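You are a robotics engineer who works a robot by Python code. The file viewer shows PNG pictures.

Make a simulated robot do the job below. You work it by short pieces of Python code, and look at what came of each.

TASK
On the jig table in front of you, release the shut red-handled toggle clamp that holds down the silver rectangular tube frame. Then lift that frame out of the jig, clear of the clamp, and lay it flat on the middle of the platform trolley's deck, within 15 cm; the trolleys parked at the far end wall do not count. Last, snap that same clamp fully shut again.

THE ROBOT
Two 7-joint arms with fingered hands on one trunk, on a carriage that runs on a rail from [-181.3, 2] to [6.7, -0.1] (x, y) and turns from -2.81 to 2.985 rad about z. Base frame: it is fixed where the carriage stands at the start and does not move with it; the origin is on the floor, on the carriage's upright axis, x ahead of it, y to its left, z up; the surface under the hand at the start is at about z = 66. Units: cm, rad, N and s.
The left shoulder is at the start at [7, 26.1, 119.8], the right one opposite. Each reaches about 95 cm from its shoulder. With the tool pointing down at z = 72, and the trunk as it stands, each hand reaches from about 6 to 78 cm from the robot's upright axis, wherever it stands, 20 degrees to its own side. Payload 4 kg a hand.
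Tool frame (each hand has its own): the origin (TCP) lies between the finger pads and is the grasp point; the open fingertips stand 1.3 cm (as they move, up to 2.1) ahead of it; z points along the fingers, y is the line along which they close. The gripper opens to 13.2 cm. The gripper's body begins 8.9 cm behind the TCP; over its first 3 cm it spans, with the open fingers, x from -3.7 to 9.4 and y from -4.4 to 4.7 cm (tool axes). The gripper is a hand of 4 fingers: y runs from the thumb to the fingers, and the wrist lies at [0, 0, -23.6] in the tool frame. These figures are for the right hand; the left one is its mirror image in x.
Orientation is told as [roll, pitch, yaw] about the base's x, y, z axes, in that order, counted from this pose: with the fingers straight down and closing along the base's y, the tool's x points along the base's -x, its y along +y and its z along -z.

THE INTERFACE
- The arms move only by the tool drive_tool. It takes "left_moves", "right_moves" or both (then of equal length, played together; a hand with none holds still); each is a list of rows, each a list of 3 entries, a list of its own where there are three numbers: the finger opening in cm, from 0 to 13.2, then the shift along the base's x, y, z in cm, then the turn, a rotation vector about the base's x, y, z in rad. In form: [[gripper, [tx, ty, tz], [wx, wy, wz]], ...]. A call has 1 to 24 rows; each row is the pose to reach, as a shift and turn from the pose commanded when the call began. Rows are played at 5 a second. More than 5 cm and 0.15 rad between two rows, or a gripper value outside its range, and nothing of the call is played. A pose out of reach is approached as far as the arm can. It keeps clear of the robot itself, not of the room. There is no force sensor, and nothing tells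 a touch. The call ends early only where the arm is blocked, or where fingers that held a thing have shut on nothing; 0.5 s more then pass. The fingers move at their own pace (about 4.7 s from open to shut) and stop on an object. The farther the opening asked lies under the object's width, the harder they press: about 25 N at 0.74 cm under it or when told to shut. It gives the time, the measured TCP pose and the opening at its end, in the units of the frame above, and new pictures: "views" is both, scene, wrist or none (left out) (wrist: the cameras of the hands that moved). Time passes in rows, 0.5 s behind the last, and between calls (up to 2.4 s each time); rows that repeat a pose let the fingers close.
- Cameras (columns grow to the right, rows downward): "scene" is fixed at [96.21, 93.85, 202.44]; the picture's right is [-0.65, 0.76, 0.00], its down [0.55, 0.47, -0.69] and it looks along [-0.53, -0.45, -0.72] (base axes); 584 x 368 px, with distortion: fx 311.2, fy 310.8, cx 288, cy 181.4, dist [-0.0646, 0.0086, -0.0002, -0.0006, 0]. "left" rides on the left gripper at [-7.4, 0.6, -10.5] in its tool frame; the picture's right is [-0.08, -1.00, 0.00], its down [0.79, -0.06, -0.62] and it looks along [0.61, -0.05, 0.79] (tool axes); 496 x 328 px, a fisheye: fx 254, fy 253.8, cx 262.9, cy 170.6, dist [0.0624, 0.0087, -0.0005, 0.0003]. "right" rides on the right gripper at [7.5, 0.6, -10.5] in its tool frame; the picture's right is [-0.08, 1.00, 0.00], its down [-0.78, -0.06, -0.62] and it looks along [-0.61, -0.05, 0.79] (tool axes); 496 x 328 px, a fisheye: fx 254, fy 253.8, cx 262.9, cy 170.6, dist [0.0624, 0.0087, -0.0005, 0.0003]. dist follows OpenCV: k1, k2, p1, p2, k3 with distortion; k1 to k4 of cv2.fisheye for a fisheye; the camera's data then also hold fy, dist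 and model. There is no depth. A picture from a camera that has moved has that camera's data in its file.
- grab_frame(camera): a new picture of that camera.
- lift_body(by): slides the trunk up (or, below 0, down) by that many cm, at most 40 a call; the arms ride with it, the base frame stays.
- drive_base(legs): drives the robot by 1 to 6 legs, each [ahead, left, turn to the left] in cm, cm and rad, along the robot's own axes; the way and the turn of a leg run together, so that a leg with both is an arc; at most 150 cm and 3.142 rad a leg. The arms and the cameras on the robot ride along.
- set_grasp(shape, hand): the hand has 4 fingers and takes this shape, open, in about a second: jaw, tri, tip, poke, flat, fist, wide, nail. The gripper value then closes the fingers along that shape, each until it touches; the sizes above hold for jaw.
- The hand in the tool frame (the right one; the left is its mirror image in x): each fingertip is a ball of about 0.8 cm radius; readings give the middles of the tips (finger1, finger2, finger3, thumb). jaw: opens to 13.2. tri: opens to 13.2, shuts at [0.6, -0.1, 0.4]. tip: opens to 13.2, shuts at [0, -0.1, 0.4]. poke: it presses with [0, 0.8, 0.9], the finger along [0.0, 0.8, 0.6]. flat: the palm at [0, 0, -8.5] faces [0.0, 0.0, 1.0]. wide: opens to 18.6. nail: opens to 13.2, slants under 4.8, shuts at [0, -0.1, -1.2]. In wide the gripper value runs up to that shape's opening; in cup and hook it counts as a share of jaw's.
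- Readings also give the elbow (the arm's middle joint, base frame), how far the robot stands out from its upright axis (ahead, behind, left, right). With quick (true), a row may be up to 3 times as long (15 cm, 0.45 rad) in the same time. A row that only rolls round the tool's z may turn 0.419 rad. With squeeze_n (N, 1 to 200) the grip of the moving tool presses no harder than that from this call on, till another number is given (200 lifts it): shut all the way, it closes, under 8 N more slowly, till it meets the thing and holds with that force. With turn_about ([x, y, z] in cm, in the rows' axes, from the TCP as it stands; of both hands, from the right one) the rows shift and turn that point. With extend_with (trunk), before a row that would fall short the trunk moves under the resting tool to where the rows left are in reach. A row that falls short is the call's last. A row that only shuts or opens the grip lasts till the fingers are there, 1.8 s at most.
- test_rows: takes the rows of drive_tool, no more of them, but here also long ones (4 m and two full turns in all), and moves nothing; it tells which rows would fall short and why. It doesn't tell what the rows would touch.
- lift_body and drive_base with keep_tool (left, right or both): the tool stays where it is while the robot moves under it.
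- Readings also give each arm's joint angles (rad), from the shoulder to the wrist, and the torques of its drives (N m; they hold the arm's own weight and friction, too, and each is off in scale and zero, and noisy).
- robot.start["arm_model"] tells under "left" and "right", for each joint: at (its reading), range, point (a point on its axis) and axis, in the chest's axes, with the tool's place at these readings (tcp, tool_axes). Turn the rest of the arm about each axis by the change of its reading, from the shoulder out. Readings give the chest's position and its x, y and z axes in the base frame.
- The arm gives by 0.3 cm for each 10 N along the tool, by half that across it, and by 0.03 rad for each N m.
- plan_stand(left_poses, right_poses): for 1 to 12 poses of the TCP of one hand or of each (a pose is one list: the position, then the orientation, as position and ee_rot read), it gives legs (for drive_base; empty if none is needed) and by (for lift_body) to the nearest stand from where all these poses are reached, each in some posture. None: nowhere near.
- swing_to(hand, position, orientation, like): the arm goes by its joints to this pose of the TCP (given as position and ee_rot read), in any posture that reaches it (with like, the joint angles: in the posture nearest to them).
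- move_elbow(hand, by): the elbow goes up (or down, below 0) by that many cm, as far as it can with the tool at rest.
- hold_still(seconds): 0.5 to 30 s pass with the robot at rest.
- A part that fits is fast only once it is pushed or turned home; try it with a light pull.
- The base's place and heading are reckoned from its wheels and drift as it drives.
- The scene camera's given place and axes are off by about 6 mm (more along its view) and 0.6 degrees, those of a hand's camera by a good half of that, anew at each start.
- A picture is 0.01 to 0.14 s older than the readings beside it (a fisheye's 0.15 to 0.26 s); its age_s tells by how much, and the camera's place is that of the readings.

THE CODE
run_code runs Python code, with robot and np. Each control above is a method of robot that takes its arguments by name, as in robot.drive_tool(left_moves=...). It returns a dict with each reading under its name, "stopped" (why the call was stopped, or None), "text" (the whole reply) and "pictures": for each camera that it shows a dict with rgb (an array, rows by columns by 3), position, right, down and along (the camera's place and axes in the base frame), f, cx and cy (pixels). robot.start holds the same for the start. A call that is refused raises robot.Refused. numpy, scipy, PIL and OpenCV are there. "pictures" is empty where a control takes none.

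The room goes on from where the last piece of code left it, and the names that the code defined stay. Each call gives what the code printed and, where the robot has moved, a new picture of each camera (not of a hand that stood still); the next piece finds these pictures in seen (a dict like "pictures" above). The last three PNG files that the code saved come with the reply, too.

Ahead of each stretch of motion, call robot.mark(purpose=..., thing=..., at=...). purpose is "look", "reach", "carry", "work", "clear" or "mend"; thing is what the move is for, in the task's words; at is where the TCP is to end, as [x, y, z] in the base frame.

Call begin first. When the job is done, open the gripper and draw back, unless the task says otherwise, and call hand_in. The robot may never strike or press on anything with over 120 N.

Request:
begin()

```text
The code runs in /workdir/runs/start0.
time: 0.0
left_position: [50.97, 40.74, 115.31]
left_ee_rot: [0.001, -0.001, 0.003]
left_width: 13.2
left_shape: jaw
left_fingertips: [[-2.34, 7.31, 0.49], [-0.04, 7.44, 0.49], [2.32, 7.45, 0.52], [-0.01, -7.57, 0.4]]
left_joint angles: [-0.428, 2.293, 0.38, 1.593, -0.922, 1.424, -1.3]
left_joint torques: [12.75, 10.75, 5.71, -4.54, 1.25, 0.05, -0.02]
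left_elbow: [20.2, 53.25, 141.74]
right_position: [55.19, -8.27, 111.67]
right_ee_rot: [0.0, 0.0, 0.001]
right_width: 13.21
right_shape: jaw
right_fingertips: [[2.34, 7.41, 0.49], [0.04, 7.37, 0.58], [-2.3, 7.4, 0.5], [-0.05, -7.45, 0.41]]
right_joint angles: [1.564, 0.37, -1.115, 1.819, 1.682, -2.011, -0.099]
right_joint torques: [31.73, -0.58, 5.77, -0.4, -0.93, 0.33, -0.01]
right_elbow: [43.06, -37.21, 121.0]
trunk travel left (down, up): [-67.6, 26.4]
robot x, y, heading: [-0.05, -0.24, -0.002]
stands out: [61.0, 202.4, 61.2, 44.2]
chest position: [-0.02, 0.04, 119.94]
chest axes: [[1.0, 0.0, 0.0], [0.0, 1.0, 0.0], [0.0, 0.0, 1.0]]
at 0 s; pictures: scene, right, left
```

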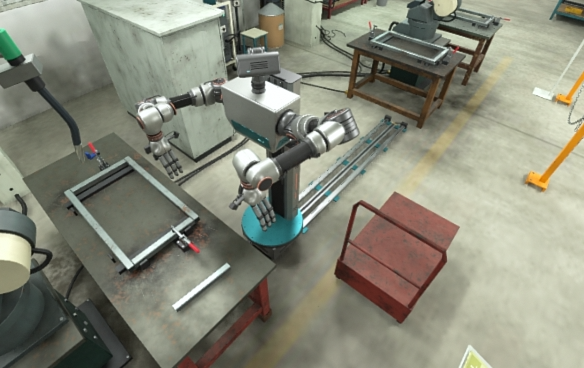

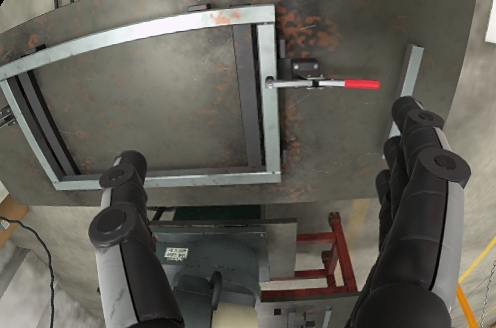

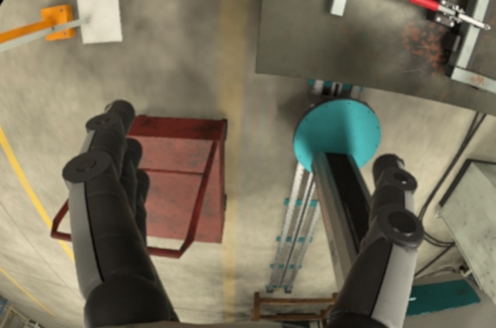

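```python
import cv2, numpy as np
from PIL import Image
s=robot.start
print(s.keys())
print(s['text'])
for k,v in s['pictures'].items():
    print(k,{a:(b if a!='rgb' else b.shape) for a,b in v.items()})
print(s['arm_model'])
def up(img,name,box=None,k=3):
    if box is not None:
        x0,y0,x1,y1=box; img=img[y0:y1,x0:x1]
    im=cv2.resize(img,None,fx=k,fy=k,interpolation=cv2.INTER_CUBIC)
    Image.fromarray(im).save(name)
P0=s['pictures']
up(P0['scene']['rgb'],'a.png',k=3)
up(P0['right']['rgb'],'b.png',k=3)
up(P0['left']['rgb'],'c.png',k=3)
```

```text
dict_keys(['stopped', 'text', 'time', 'left_position', 'left_ee_rot', 'left_width', 'left_shape', 'left_fingertips', 'left_joint angles', 'left_joint torques', 'left_elbow', 'right_position', 'right_ee_rot', 'right_width', 'right_shape', 'right_fingertips', 'right_joint angles', 'right_joint torques', 'right_elbow', 'trunk travel left (down, up)', 'robot x, y, heading', 'stands out', 'chest position', 'chest axes', 'pictures', 'arm_model'])
time: 0.0
left_position: [50.97, 40.74, 115.31]
left_ee_rot: [0.001, -0.001, 0.003]
left_width: 13.2
left_shape: jaw
left_fingertips: [[-2.34, 7.31, 0.49], [-0.04, 7.44, 0.49], [2.32, 7.45, 0.52], [-0.01, -7.57, 0.4]]
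left_joint angles: [-0.428, 2.293, 0.38, 1.593, -0.922, 1.424, -1.3]
left_joint torques: [12.75, 10.75, 5.71, -4.54, 1.25, 0.05, -0.02]
left_elbow: [20.2, 53.25, 141.74]
right_position: [55.19, -8.27, 111.67]
right_ee_rot: [0.0, 0.0, 0.001]
right_width: 13.21
right_shape: jaw
right_fingertips: [[2.34, 7.41, 0.49], [0.04, 7.37, 0.58], [-2.3, 7.4, 0.5], [-0.05, -7.45, 0.41]]
right_joint angles: [1.564, 0.37, -1.115, 1.819, 1.682, -2.011, -0.099]
right_joint torques: [31.73, -0.58, 5.77, -0.4, -0.93, 0.33, -0.01]
right_elbow: [43.06, -37.21, 121.0]
trunk travel left (down, up): [-67.6, 26.4]
robot x, y, heading: [-0.05, -0.24, -0.002]
stands out: [61.0, 202.4, 61.2, 44.2]
chest position: [-0.02, 0.04, 119.94]
chest axes: [[1.0, 0.0, 0.0], [0.0, 1.0, 0.0], [0.0, 0.0, 1.0]]
scene {'position': array([ 96.21,  93.85, 202.44]), 'right': array([-0.649 ,  0.7607,  0.    ]), 'down': array([ 0.5473,  0.467 , -0.6945]), 'along': array([-0.5284, -0.4508, -0.7195]), 'f': 311.2, 'cx': 288.0, 'cy': 181.4, 'fy': 310.8, 'dist': array([-0.0646,  0.0086, -0.0002, -0.0006,  0.    ]), 'model': 'radial', 'age_s': 0.028, 'rgb': (368, 584, 3)}
right {'position': array([ 47.66,  -7.72, 122.06]), 'right': array([0.0792, 0.9969, 0.001 ]), 'down': array([ 0.784 , -0.0629,  0.6176]), 'along': array([ 0.6158, -0.0482, -0.7864]), 'f': 254.0, 'cx': 262.9, 'cy': 170.6, 'fy': 253.8, 'dist': array([ 0.0624,  0.0087, -0.0005,  0.0003]), 'model': 'fisheye', 'age_s': 0.177, 'rgb': (328, 496, 3)}
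left {'position': array([ 58.45,  41.43, 125.58]), 'right': array([ 7.890e-02, -9.969e-01, -1.000e-04]), 'down': array([-0.7853, -0.0622,  0.616 ]), 'along': array([-0.6142, -0.0485, -0.7877]), 'f': 254.0, 'cx': 262.9, 'cy': 170.6, 'fy': 253.8, 'dist': array([ 0.0624,  0.0087, -0.0005,  0.0003]), 'model': 'fisheye', 'age_s': 0.226, 'rgb': (328, 496, 3)}
{'left': {'at': [-0.42778, 2.29319, 0.38066, 1.59366, -0.92171, 1.42454, -1.30097], 'range': [[-1.15192, 2.96706], [-0.40143, 2.56563], [-2.56563, 2.56563], [0.03491, 2.51327], [-2.86234, 2.86234], [-2.00713, 2.00713], [-3.00197, 3.00197]], 'point': [[7.0, 18.79, 0.0], [7.0, 26.1, 0.0], [10.07, 34.49, 6.73], [20.23, 53.28, 22.0], [31.24, 52.84, 22.34], [50.96, 40.69, 19.08], [50.96, 40.69, 13.58]], 'axis': [[0.0, -1.0, 0.0], [0.9099, 0.0, -0.4149], [-0.2743, -0.7502, -0.6016], [0.0491, 0.6139, -0.7879], [-0.9539, 0.2627, 0.1453], [0.2656, 0.9641, 0.0004], [-0.0006, -0.0003, 1.0]], 'slides': [False, False, False, False, False, False, False], 'tcp': [50.97, 40.7, -4.56], 'tool_axes': [[-1.0, -0.001, -0.0006], [-0.001, 1.0, 0.0003], [0.0006, 0.0003, -1.0]]}, 'right': {'at': [1.56364, 0.37071, -1.11596, 1.81916, 1.6825, -2.00992, -0.09861], 'range': [[-1.15192, 2.96706], [-0.40143, 2.56563], [-2.56563, 2.56563], [0.03491, 2.51327], [-2.86234, 2.86234], [-2.00713, 2.00713], [-3.00197, 3.00197]], 'point': [[7.0, -18.8, 0.0], [7.0, -26.11, 0.0], [17.42, -30.15, -0.08], [42.76, -36.98, 1.12], [46.79, -27.91, 5.93], [55.24, -8.32, 15.49], [55.24, -8.32, 9.99]], 'axis': [[0.0, -1.0, 0.0], [-0.0072, 0.0, -1.0], [0.932, -0.3623, -0.0067], [-0.1527, -0.4095, 0.8994], [0.0894, 0.9006, 0.4253], [0.9951, -0.0988, 0.0], [0.0, 0.0001, -1.0]], 'slides': [False, False, False, False, False, False, False], 'tcp': [55.24, -8.32, -8.15], 'tool_axes':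 [[-1.0, 0.0003, 0.0], [0.0003, 1.0, 0.0001], [0.0, 0.0001, -1.0]]}}
at 0 s; pictures: a.png, b.png, c.png
```

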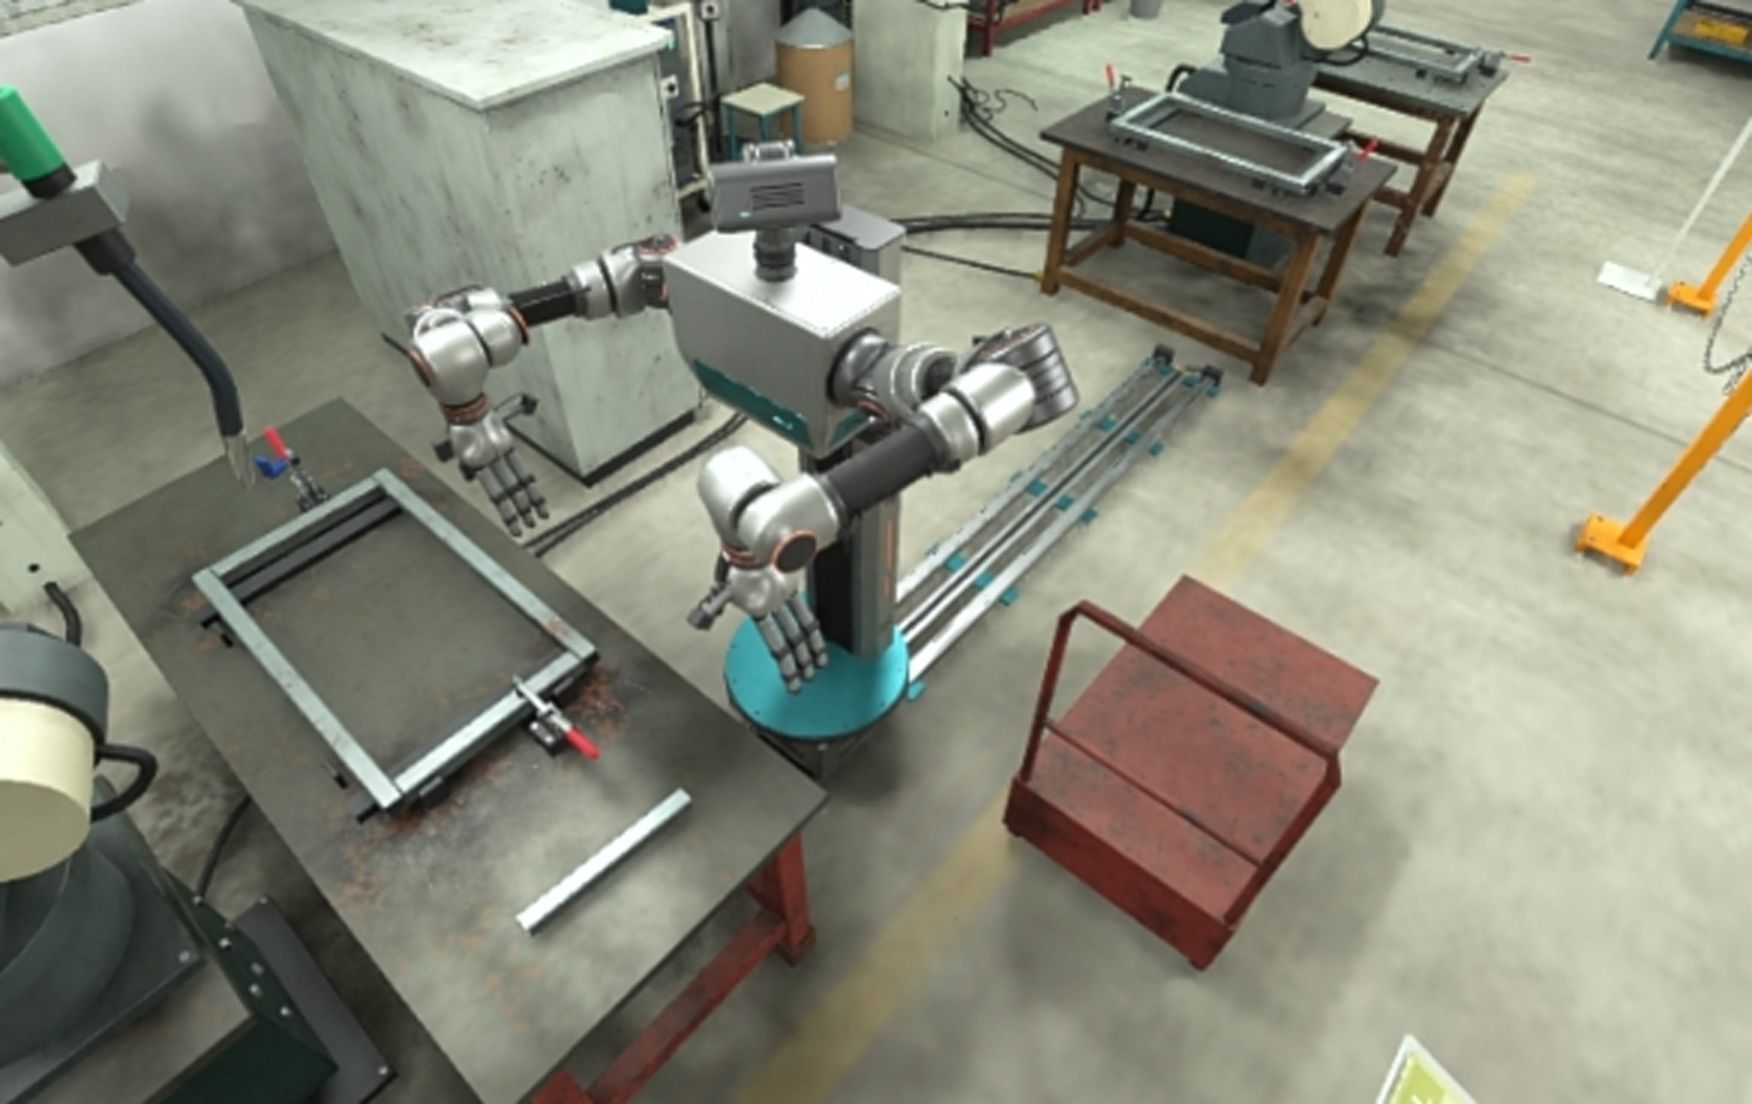

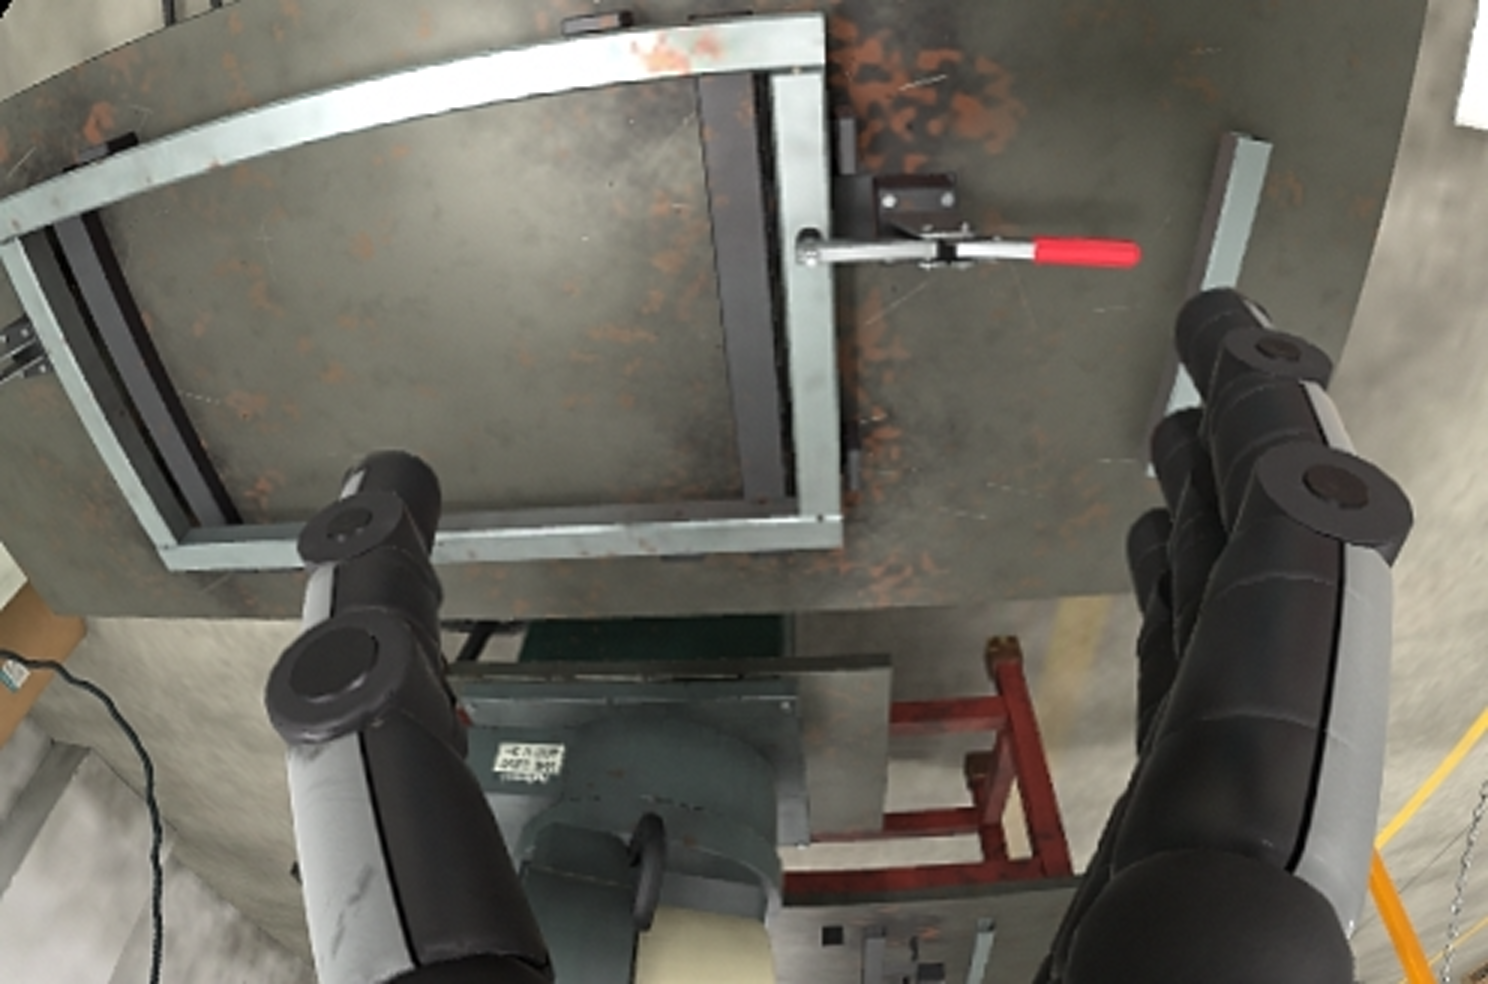

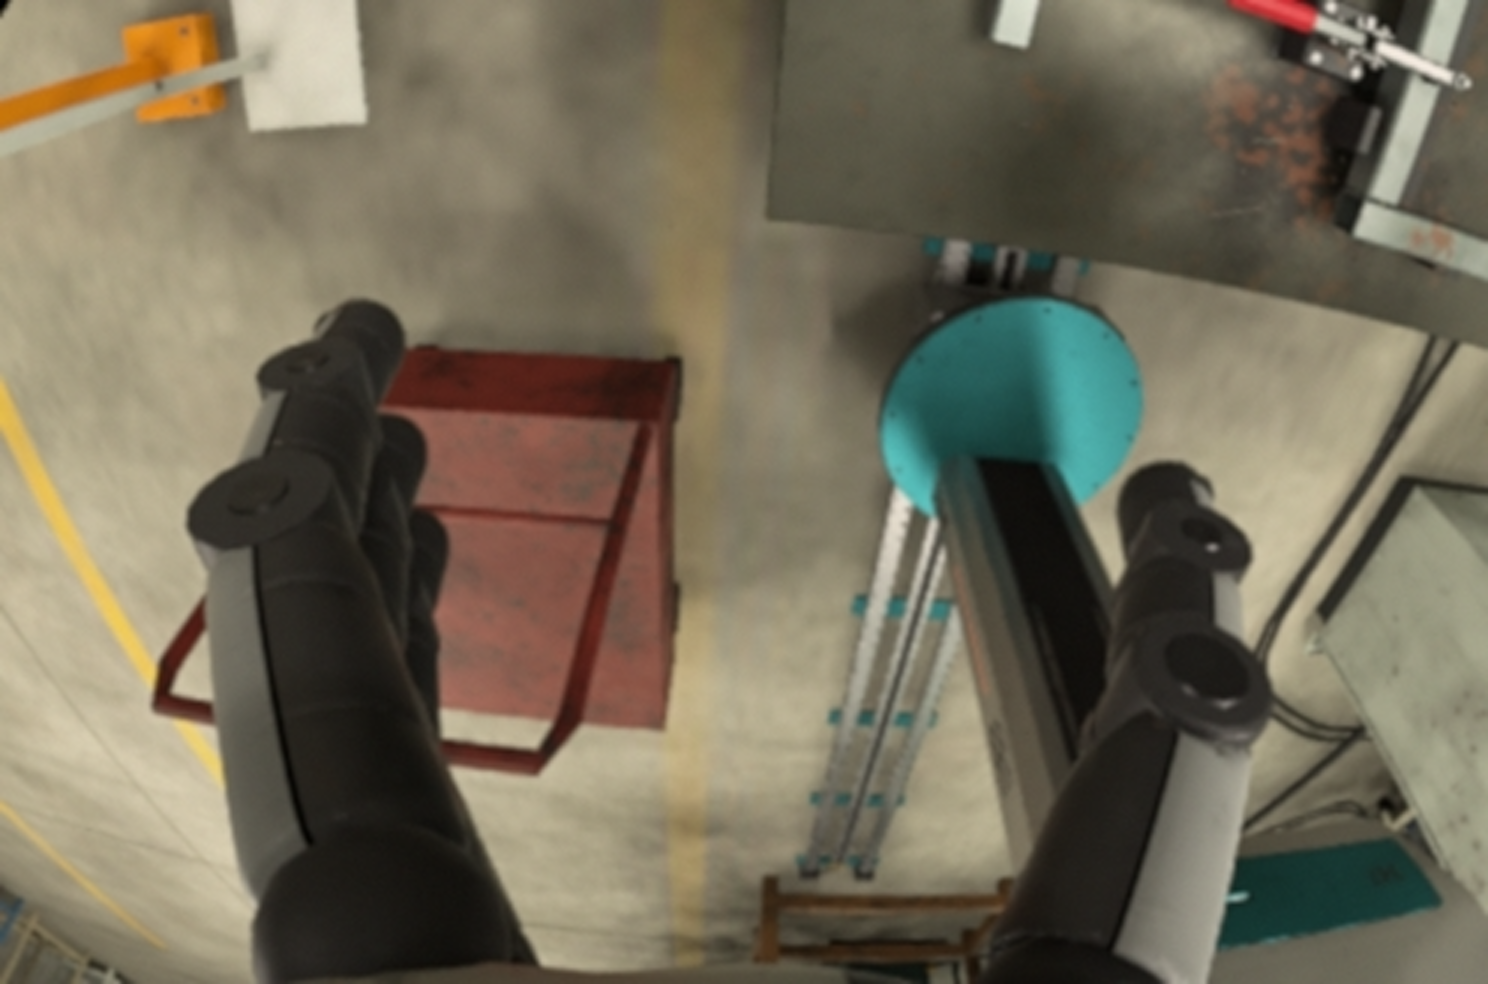

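```python
def Kmat(c): return np.array([[c['f'],0,c['cx']],[0,c['fy'],c['cy']],[0,0,1.]])
def Rc(c): return np.stack([c['right'],c['down'],c['along']],1)
def ray(c,u,v):
    p=np.array([[[u,v]]],float)
    if c['model']=='fisheye':
        x=(u-c['cx'])/c['f']; y=(v-c['cy'])/c['fy']; td=np.hypot(x,y); k=c['dist']; t=td
        for _ in range(30):
            f=t*(1+k[0]*t**2+k[1]*t**4+k[2]*t**6+k[3]*t**8)-td
            df=1+3*k[0]*t**2+5*k[1]*t**4+7*k[2]*t**6+9*k[3]*t**8
            t-=f/df
        d=np.array([np.sin(t)*x/max(td,1e-9),np.sin(t)*y/max(td,1e-9),np.cos(t)])
    else:
        q=cv2.undistortPointsIter(p,Kmat(c),np.array(c['dist']),None,None,(3,100,1e-9))[0,0]
        d=np.array([q[0],q[1],1.])
    d=Rc(c)@d
    return np.array(c['position'],float),d/np.linalg.norm(d)
def onz(c,u,v,z):
    o,d=ray(c,u,v); return o+d*(z-o[2])/d[2]
def proj(c,X):
    X=np.atleast_2d(np.array(X,float)); Q=(X-c['position'])@Rc(c)
    if c['model']=='fisheye':
        r=np.hypot(Q[:,0],Q[:,1]); t=np.arctan2(r,Q[:,2]); k=c['dist']
        td=t*(1+k[0]*t**2+k[1]*t**4+k[2]*t**6+k[3]*t**8)
        return np.stack([c['cx']+c['f']*td*Q[:,0]/r,c['cy']+c['fy']*td*Q[:,1]/r],1)
    return cv2.projectPoints(Q,np.zeros(3),np.zeros(3),Kmat(c),np.array(c['dist']))[0][:,0]
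def tri(*obs):
    A=np.zeros((3,3));b=np.zeros(3);rs=[]
    for c,u,v in obs:
        o,d=ray(c,u,v); M=np.eye(3)-np.outer(d,d); A+=M;b+=M@o; rs.append((o,M))
    X=np.linalg.solve(A,b)
    return X.round(2),[round(float(np.linalg.norm(M@(X-o))),2) for o,M in rs]
def zoom(c,name,box,k=8,pts=None,step=10,lines=None):
    img=c['rgb'] if isinstance(c,dict) else c
    x0,y0,x1,y1=box
    im=cv2.resize(np.ascontiguousarray(img[y0:y1,x0:x1]),None,fx=k,fy=k,interpolation=cv2.INTER_CUBIC)
    T=lambda u,v:(int(round((u-x0+.5)*k)),int(round((v-y0+.5)*k)))
    for u in range((x0//step+1)*step,x1,step):
        a=T(u,y0); cv2.line(im,(a[0],0),(a[0],8),(255,255,0),1); cv2.putText(im,str(u),(a[0]-12,20),0,0.4,(255,255,0),1)
    for v in range((y0//step+1)*step,y1,step):
        a=T(x0,v); cv2.line(im,(0,a[1]),(8,a[1]),(255,255,0),1); cv2.putText(im,str(v),(10,a[1]+4),0,0.4,(255,255,0),1)
    if pts is not None:
        for u,v in proj(c,pts): cv2.circle(im,T(u,v),3,(0,255,0),1)
    if lines is not None:
        for L in lines:
            L=np.array(L,float)
            for a,b in zip(L[:-1],L[1:]):
                q=proj(c,np.linspace(a,b,20))
                for p1,p2 in zip(q[:-1],q[1:]): cv2.line(im,T(*p1),T(*p2),(0,255,0),1)
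    Image.fromarray(im).save(name)
np.set_printoptions(precision=3,suppress=True)
def avg(cam,n=8):
    r=[robot.grab_frame(camera=cam)['pictures'][cam] for _ in range(n)]
    c=dict(r[-1]); c['rgb']=np.mean([x['rgb'].astype(float) for x in r],0).round().astype(np.uint8); return c
S0,R0,L0=avg('scene'),avg('right'),avg('left')
zoom(S0,'a.png',(155,205,215,265),k=16,step=5)
zoom(R0,'b.png',(255,40,395,120),k=10)
zoom(L0,'c.png',(396,0,496,90),k=12)
```

```text
at 0 s; pictures: a.png, b.png, c.png
```

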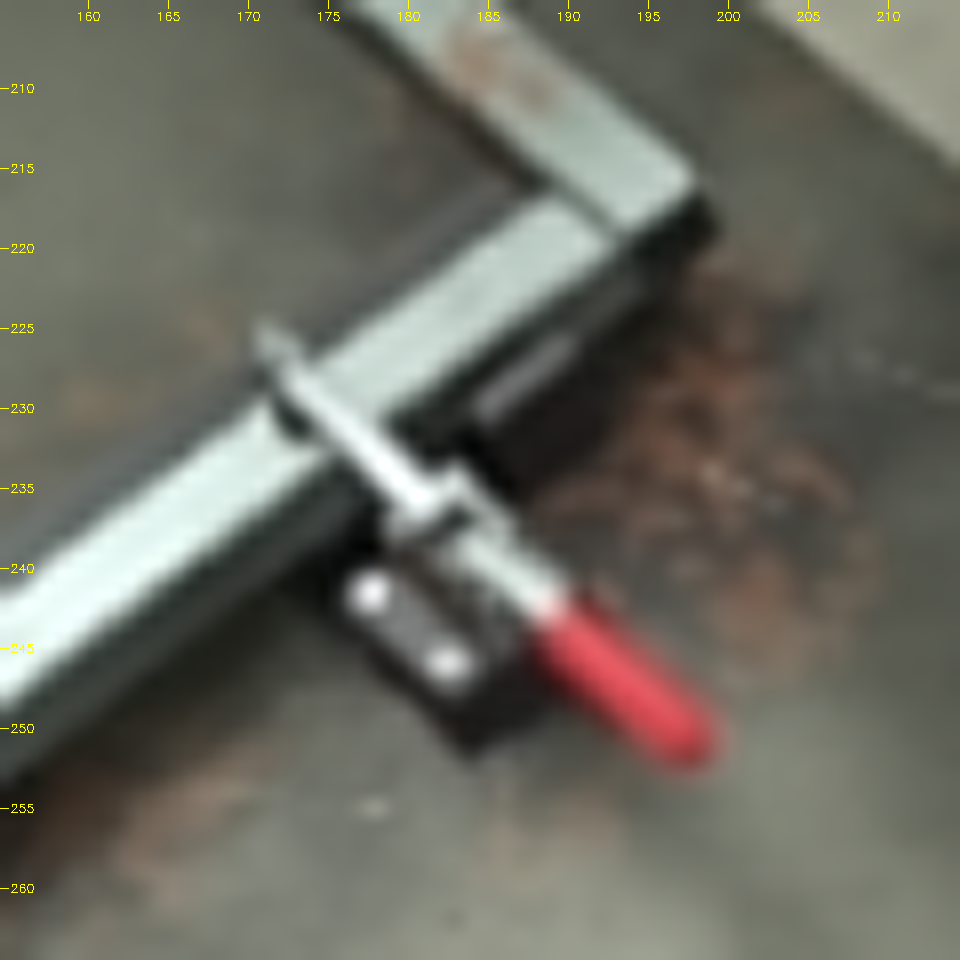

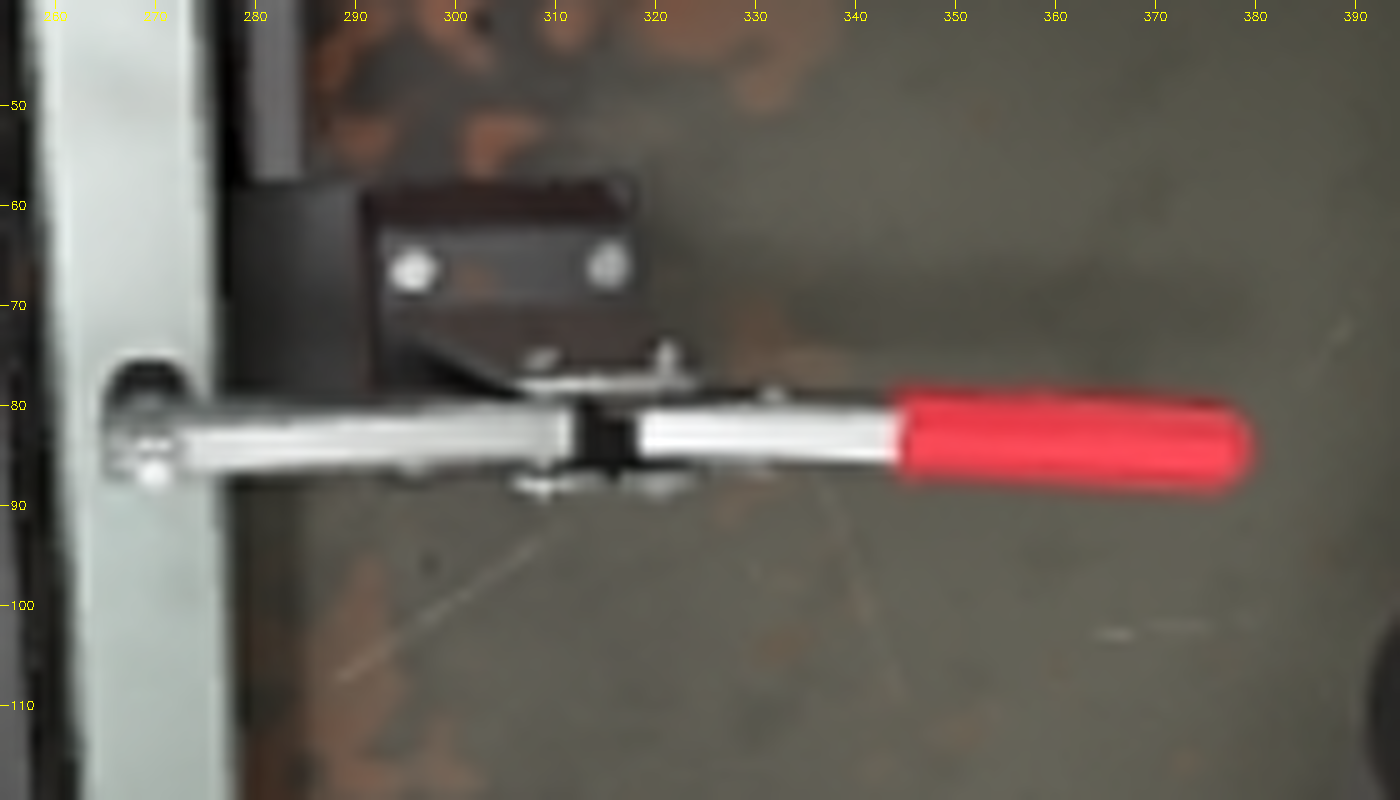

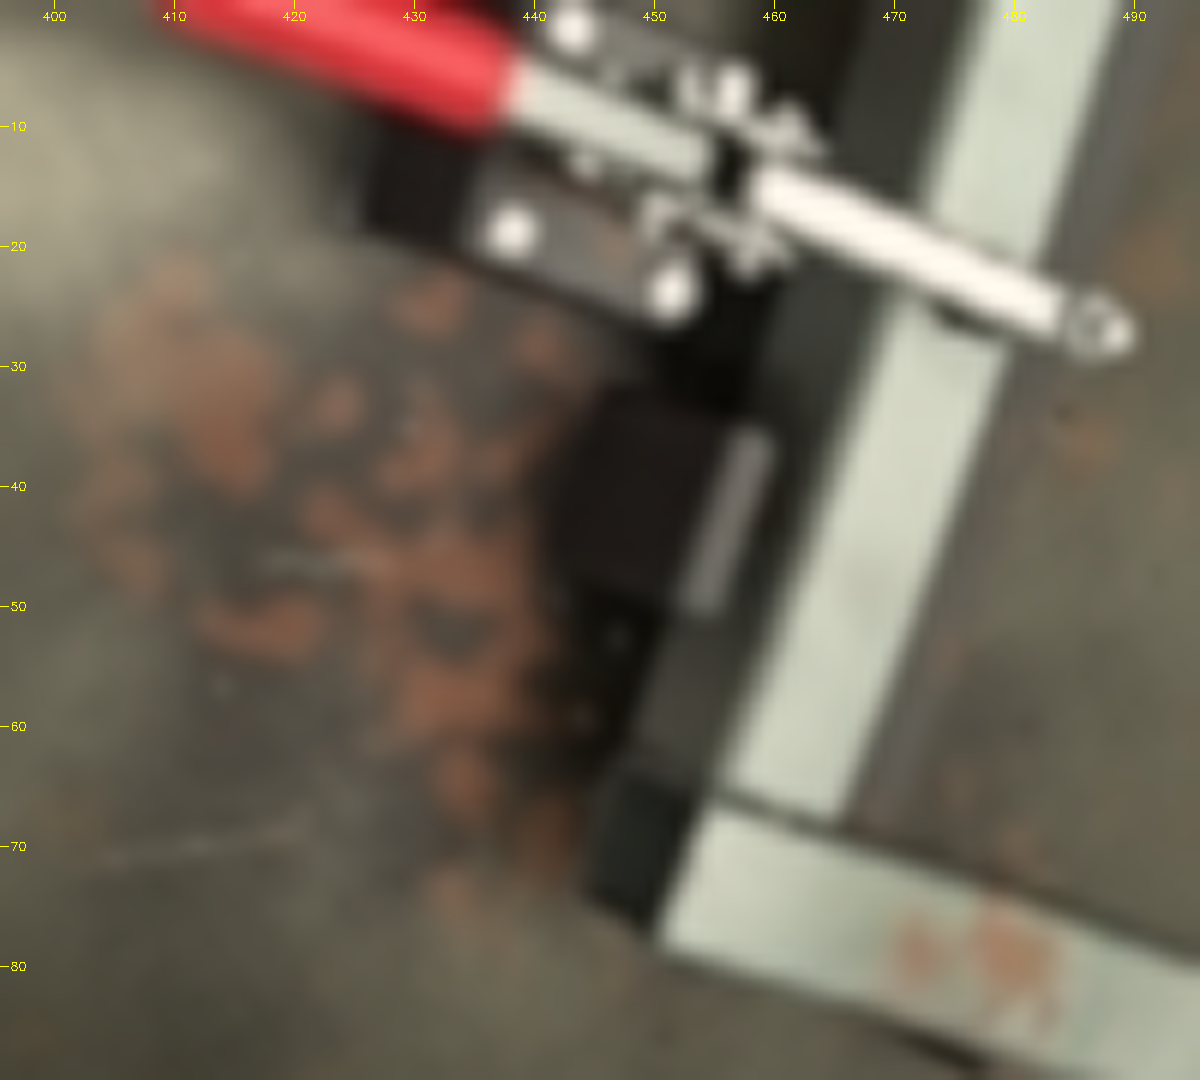

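```python
zoom(S0,'a.png',(70,130,140,190),k=16,step=5)
zoom(S0,'b.png',(50,140,240,320),k=6)
zoom(R0,'c.png',(0,0,300,210),k=5,step=20)
print('corner near-left',tri((S0,198,215.8),(R0,274.5,4),(L0,450.3,78.3)))
print('red start',tri((S0,189.3,242.8),(R0,344.5,83),(L0,438,6.5)))
print('red tip',tri((S0,198.3,251.3),(R0,379.8,84.3)))
print('spindle top',tri((S0,171.2,225.3),(R0,269.8,86.7),(L0,488.5,27.3)))
print('bolt1',tri((R0,295.8,66.5),(L0,451.4,23.6)))
print('bolt2',tri((R0,315.3,66),(L0,438.2,18.7)))
print('pinA',tri((R0,308.7,75.5),(L0,457.5,21.3)))
print('pinB',tri((R0,321.2,75),(L0,450,17.8)))
print('pinC',tri((R0,331.8,78.8),(L0,444.3,13.2)))
print('pinA2',tri((R0,308.7,88.5),(L0,461.7,9.3)))
print('pinB2',tri((R0,320.5,88),(L0,453.5,6.5)))
print('handle steel start',tri((R0,318.5,83),(L0,454.7,12.7)))
print('arm end',tri((R0,311.5,83),(L0,458.3,15.5)))
```

```text
corner near-left (array([49.51, -6.14, 72.04]), [1.75, 0.57, 1.21])
red start (array([64.09,  6.32, 75.76]), [1.4, 0.44, 1.02])
red tip (array([64.6 , 13.23, 76.81]), [0.84, 0.84])
spindle top (array([63.94, -8.21, 76.28]), [1.55, 0.56, 1.11])
bolt1 (array([61.56, -1.94, 69.87]), [0.37, 0.37])
bolt2 (array([61.62,  2.1 , 69.92]), [0.36, 0.36])
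pinA (array([62.27,  0.03, 74.25]), [0.37, 0.37])
pinB (array([62.31,  2.41, 74.41]), [0.27, 0.27])
pinC (array([62.89,  4.45, 74.86]), [0.38, 0.38])
pinA2 (array([64.95, -0.01, 74.41]), [0.31, 0.31])
pinB2 (array([64.89,  2.34, 74.48]), [0.34, 0.34])
handle steel start (array([63.72,  1.85, 74.81]), [0.34, 0.34])
arm end (array([63.57,  0.53, 74.66]), [0.48, 0.48])
at 0 s; pictures: a.png, b.png, c.png
```

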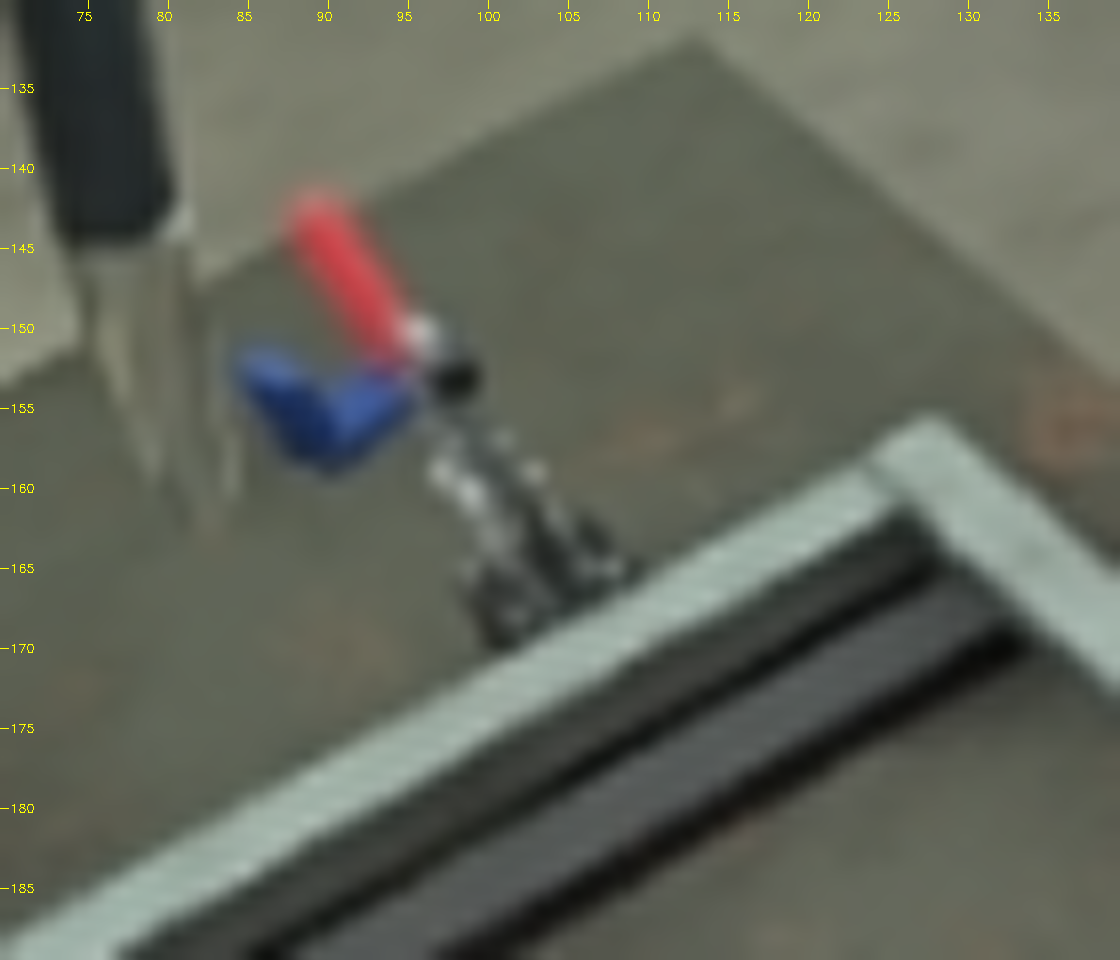

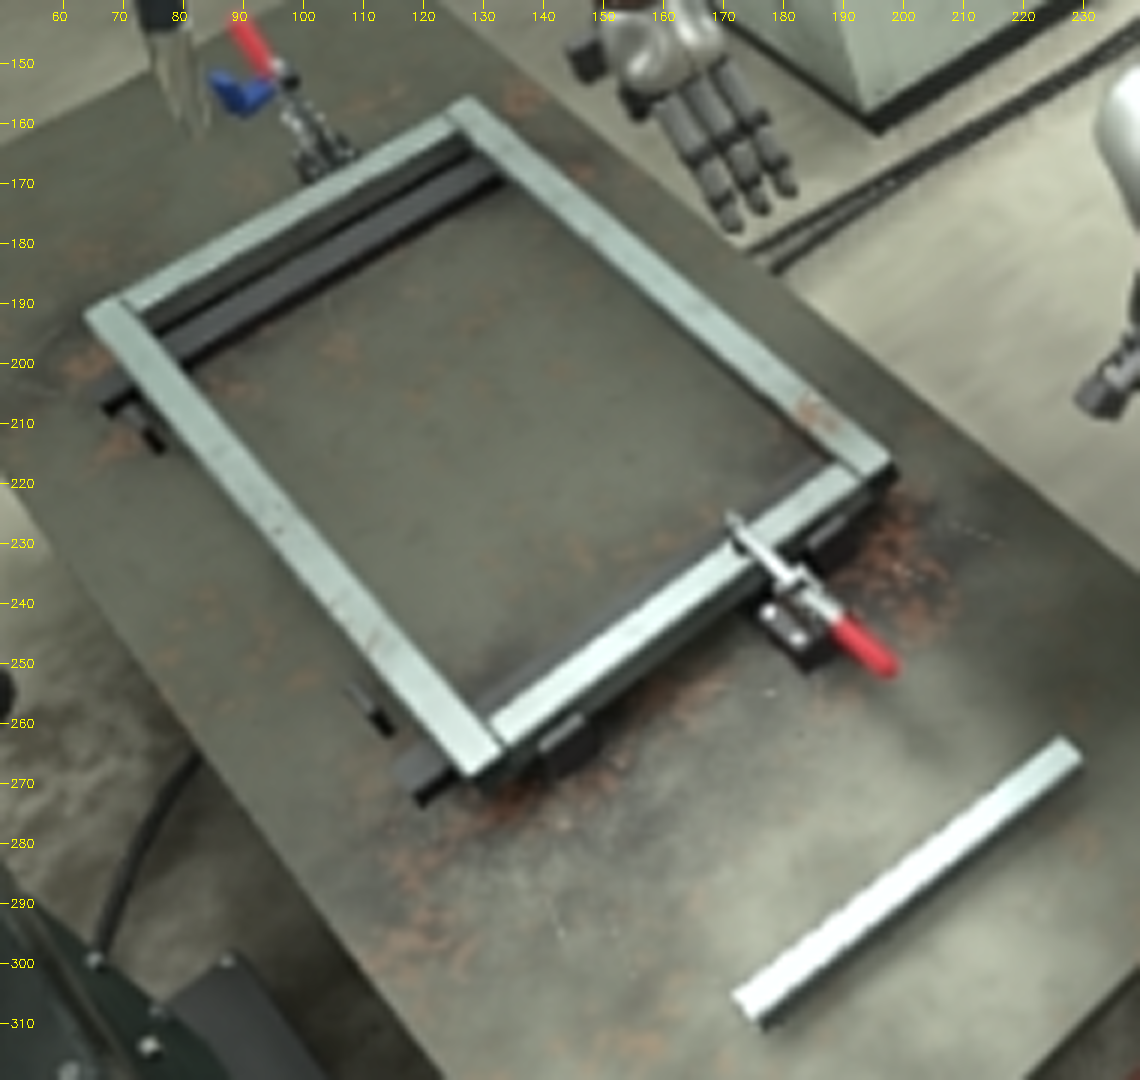

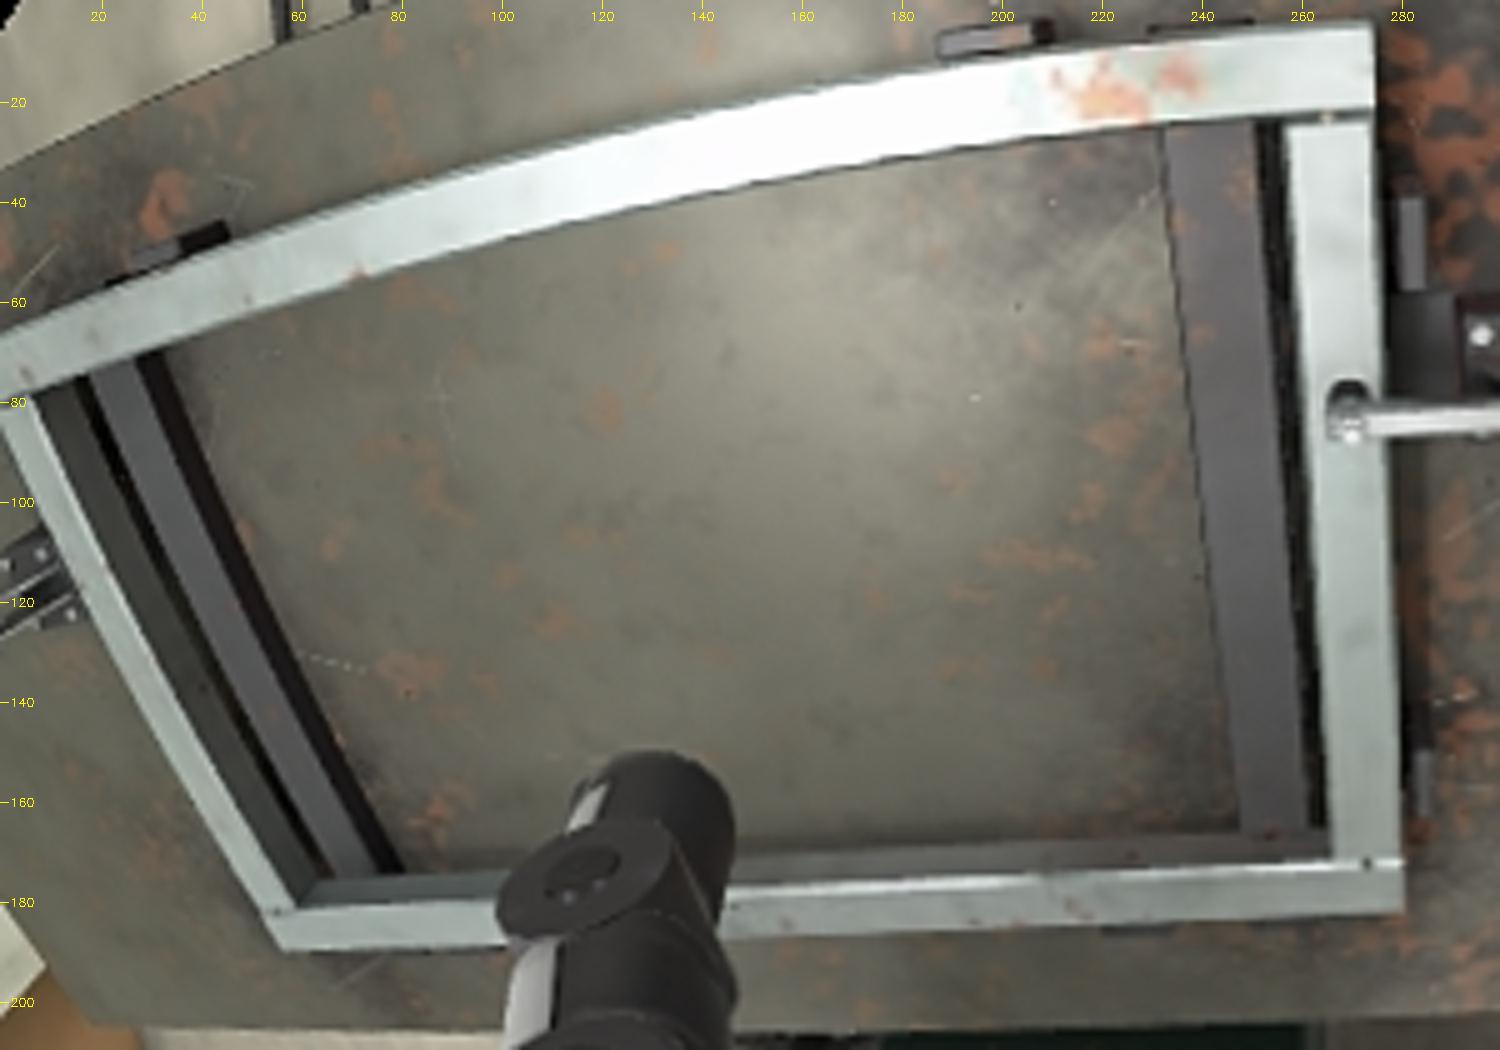

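```python
zoom(S0,'a.png',(320,175,475,335),k=7)
zoom(L0,'b.png',(30,60,290,280),k=5)
zoom(S0,'c.png',(160,160,320,330),k=7)
```

```text
at 0 s; pictures: a.png, b.png, c.png
```

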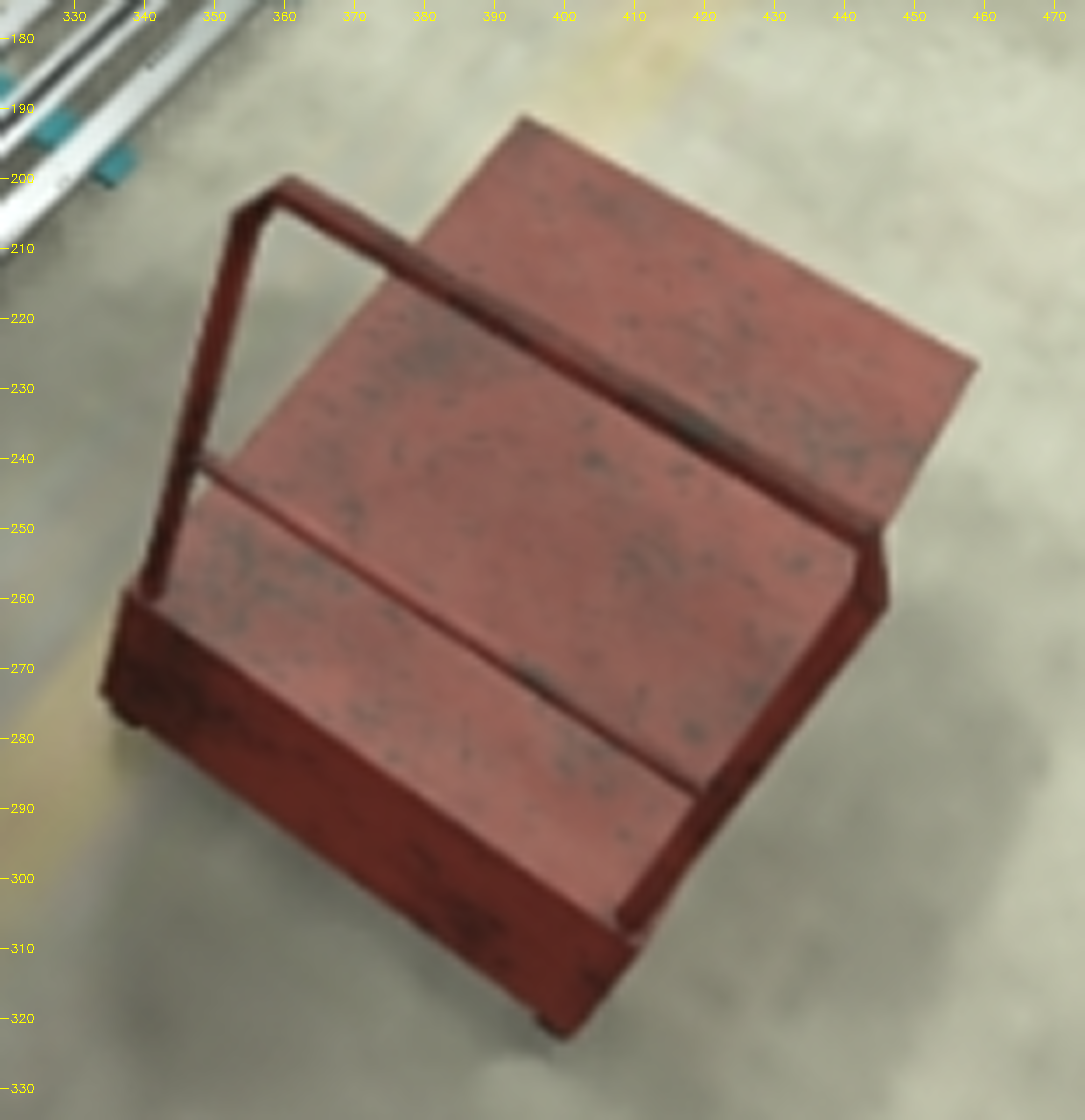

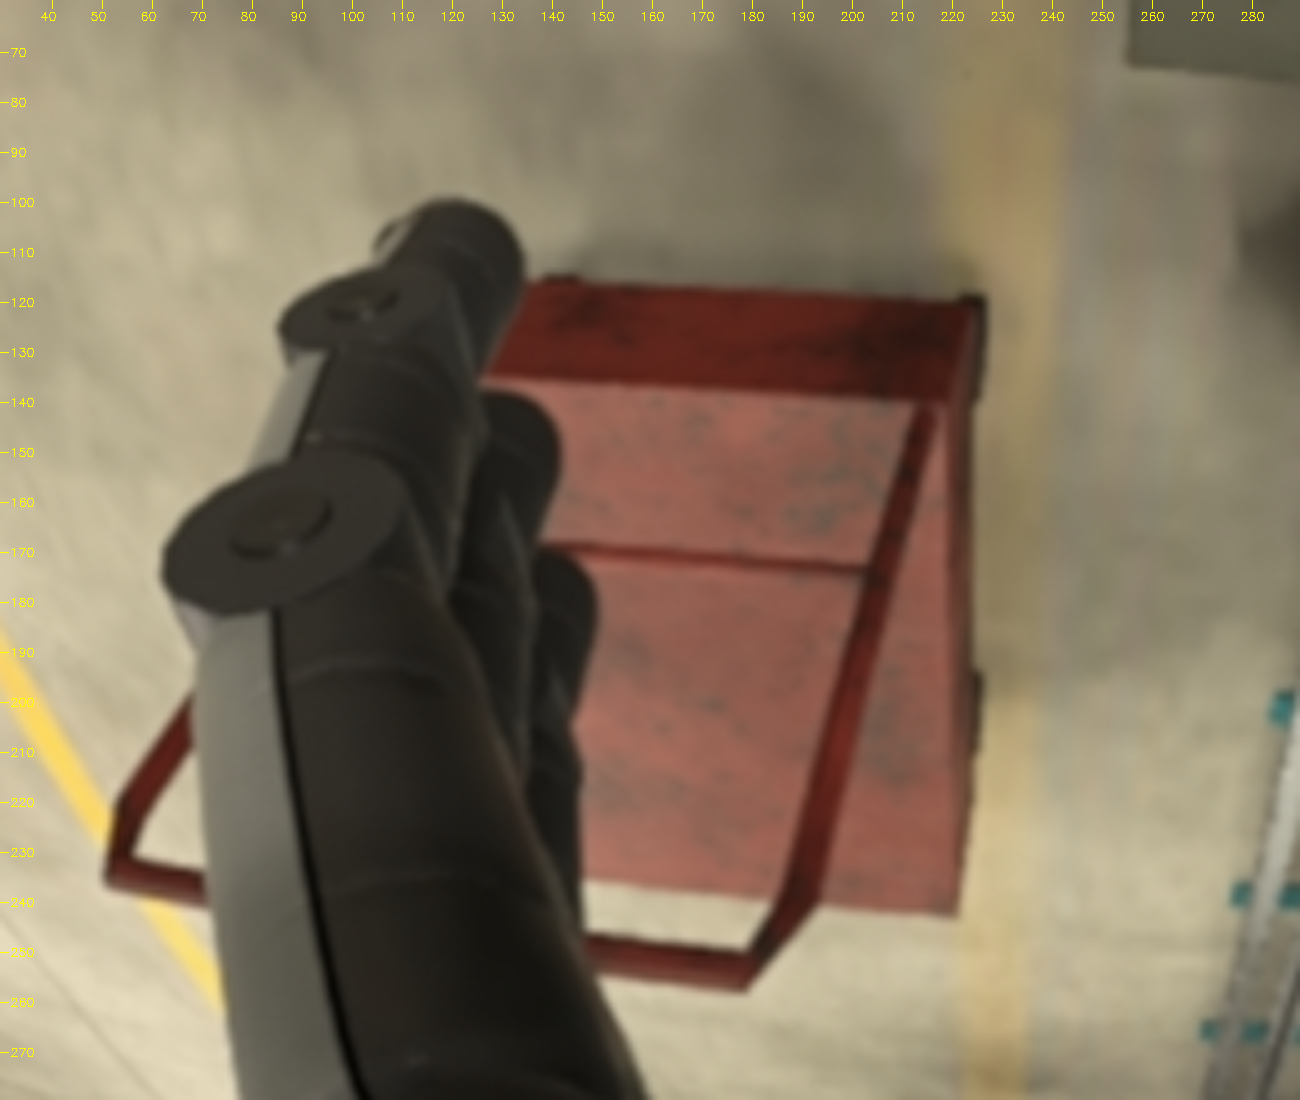

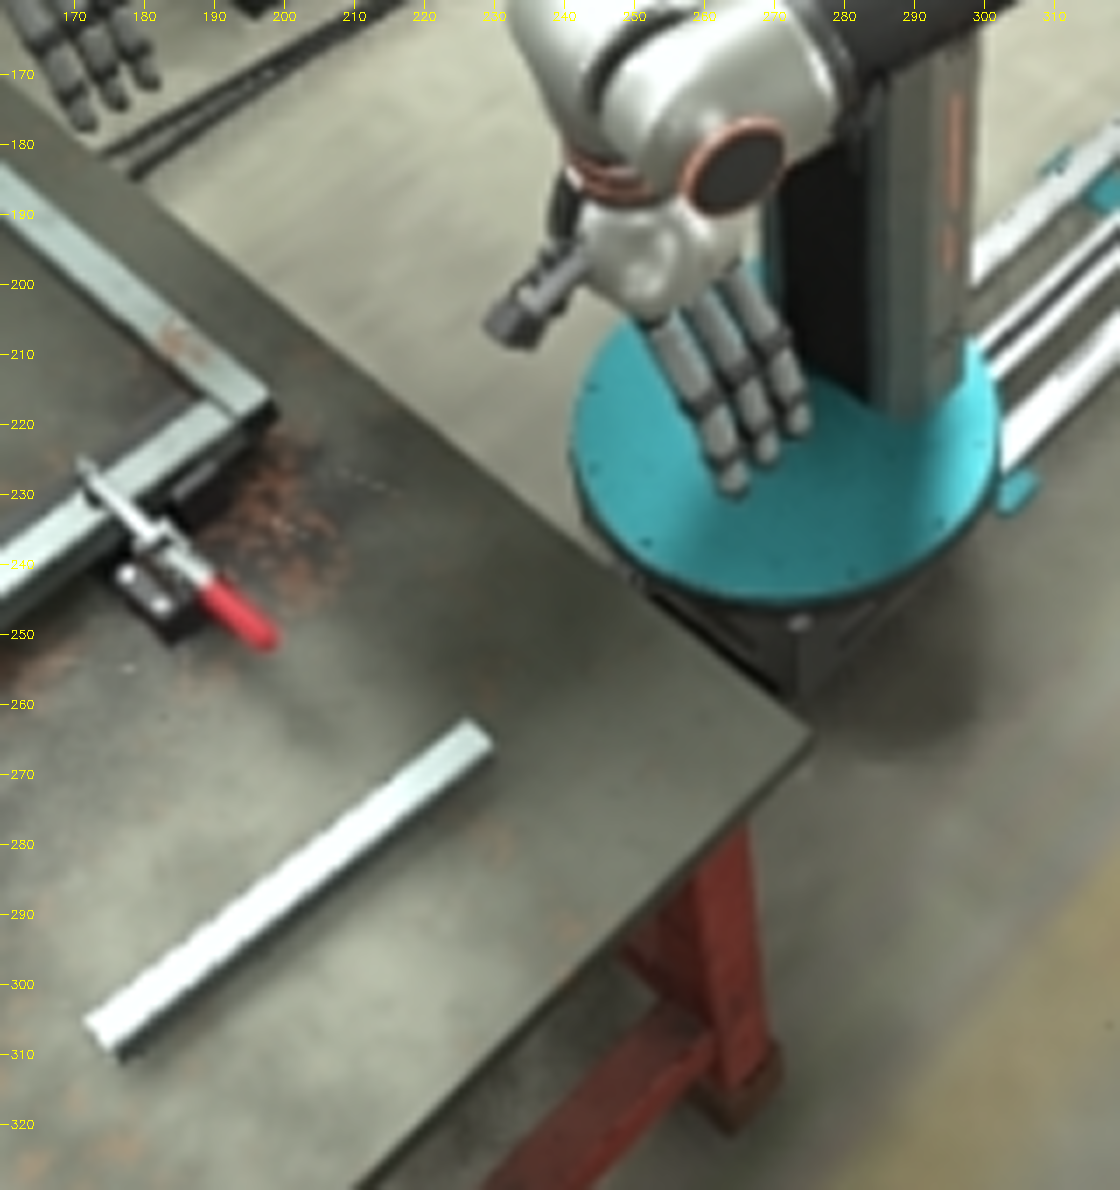

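```python
zoom(R0,'d.png',(370,0,496,170),k=6)
zoom(L0,'e.png',(240,0,400,310),k=4)
zoom(S0,'f.png',(290,80,584,240),k=5)
```

```text
at 0 s; pictures: d.png, e.png, f.png
```

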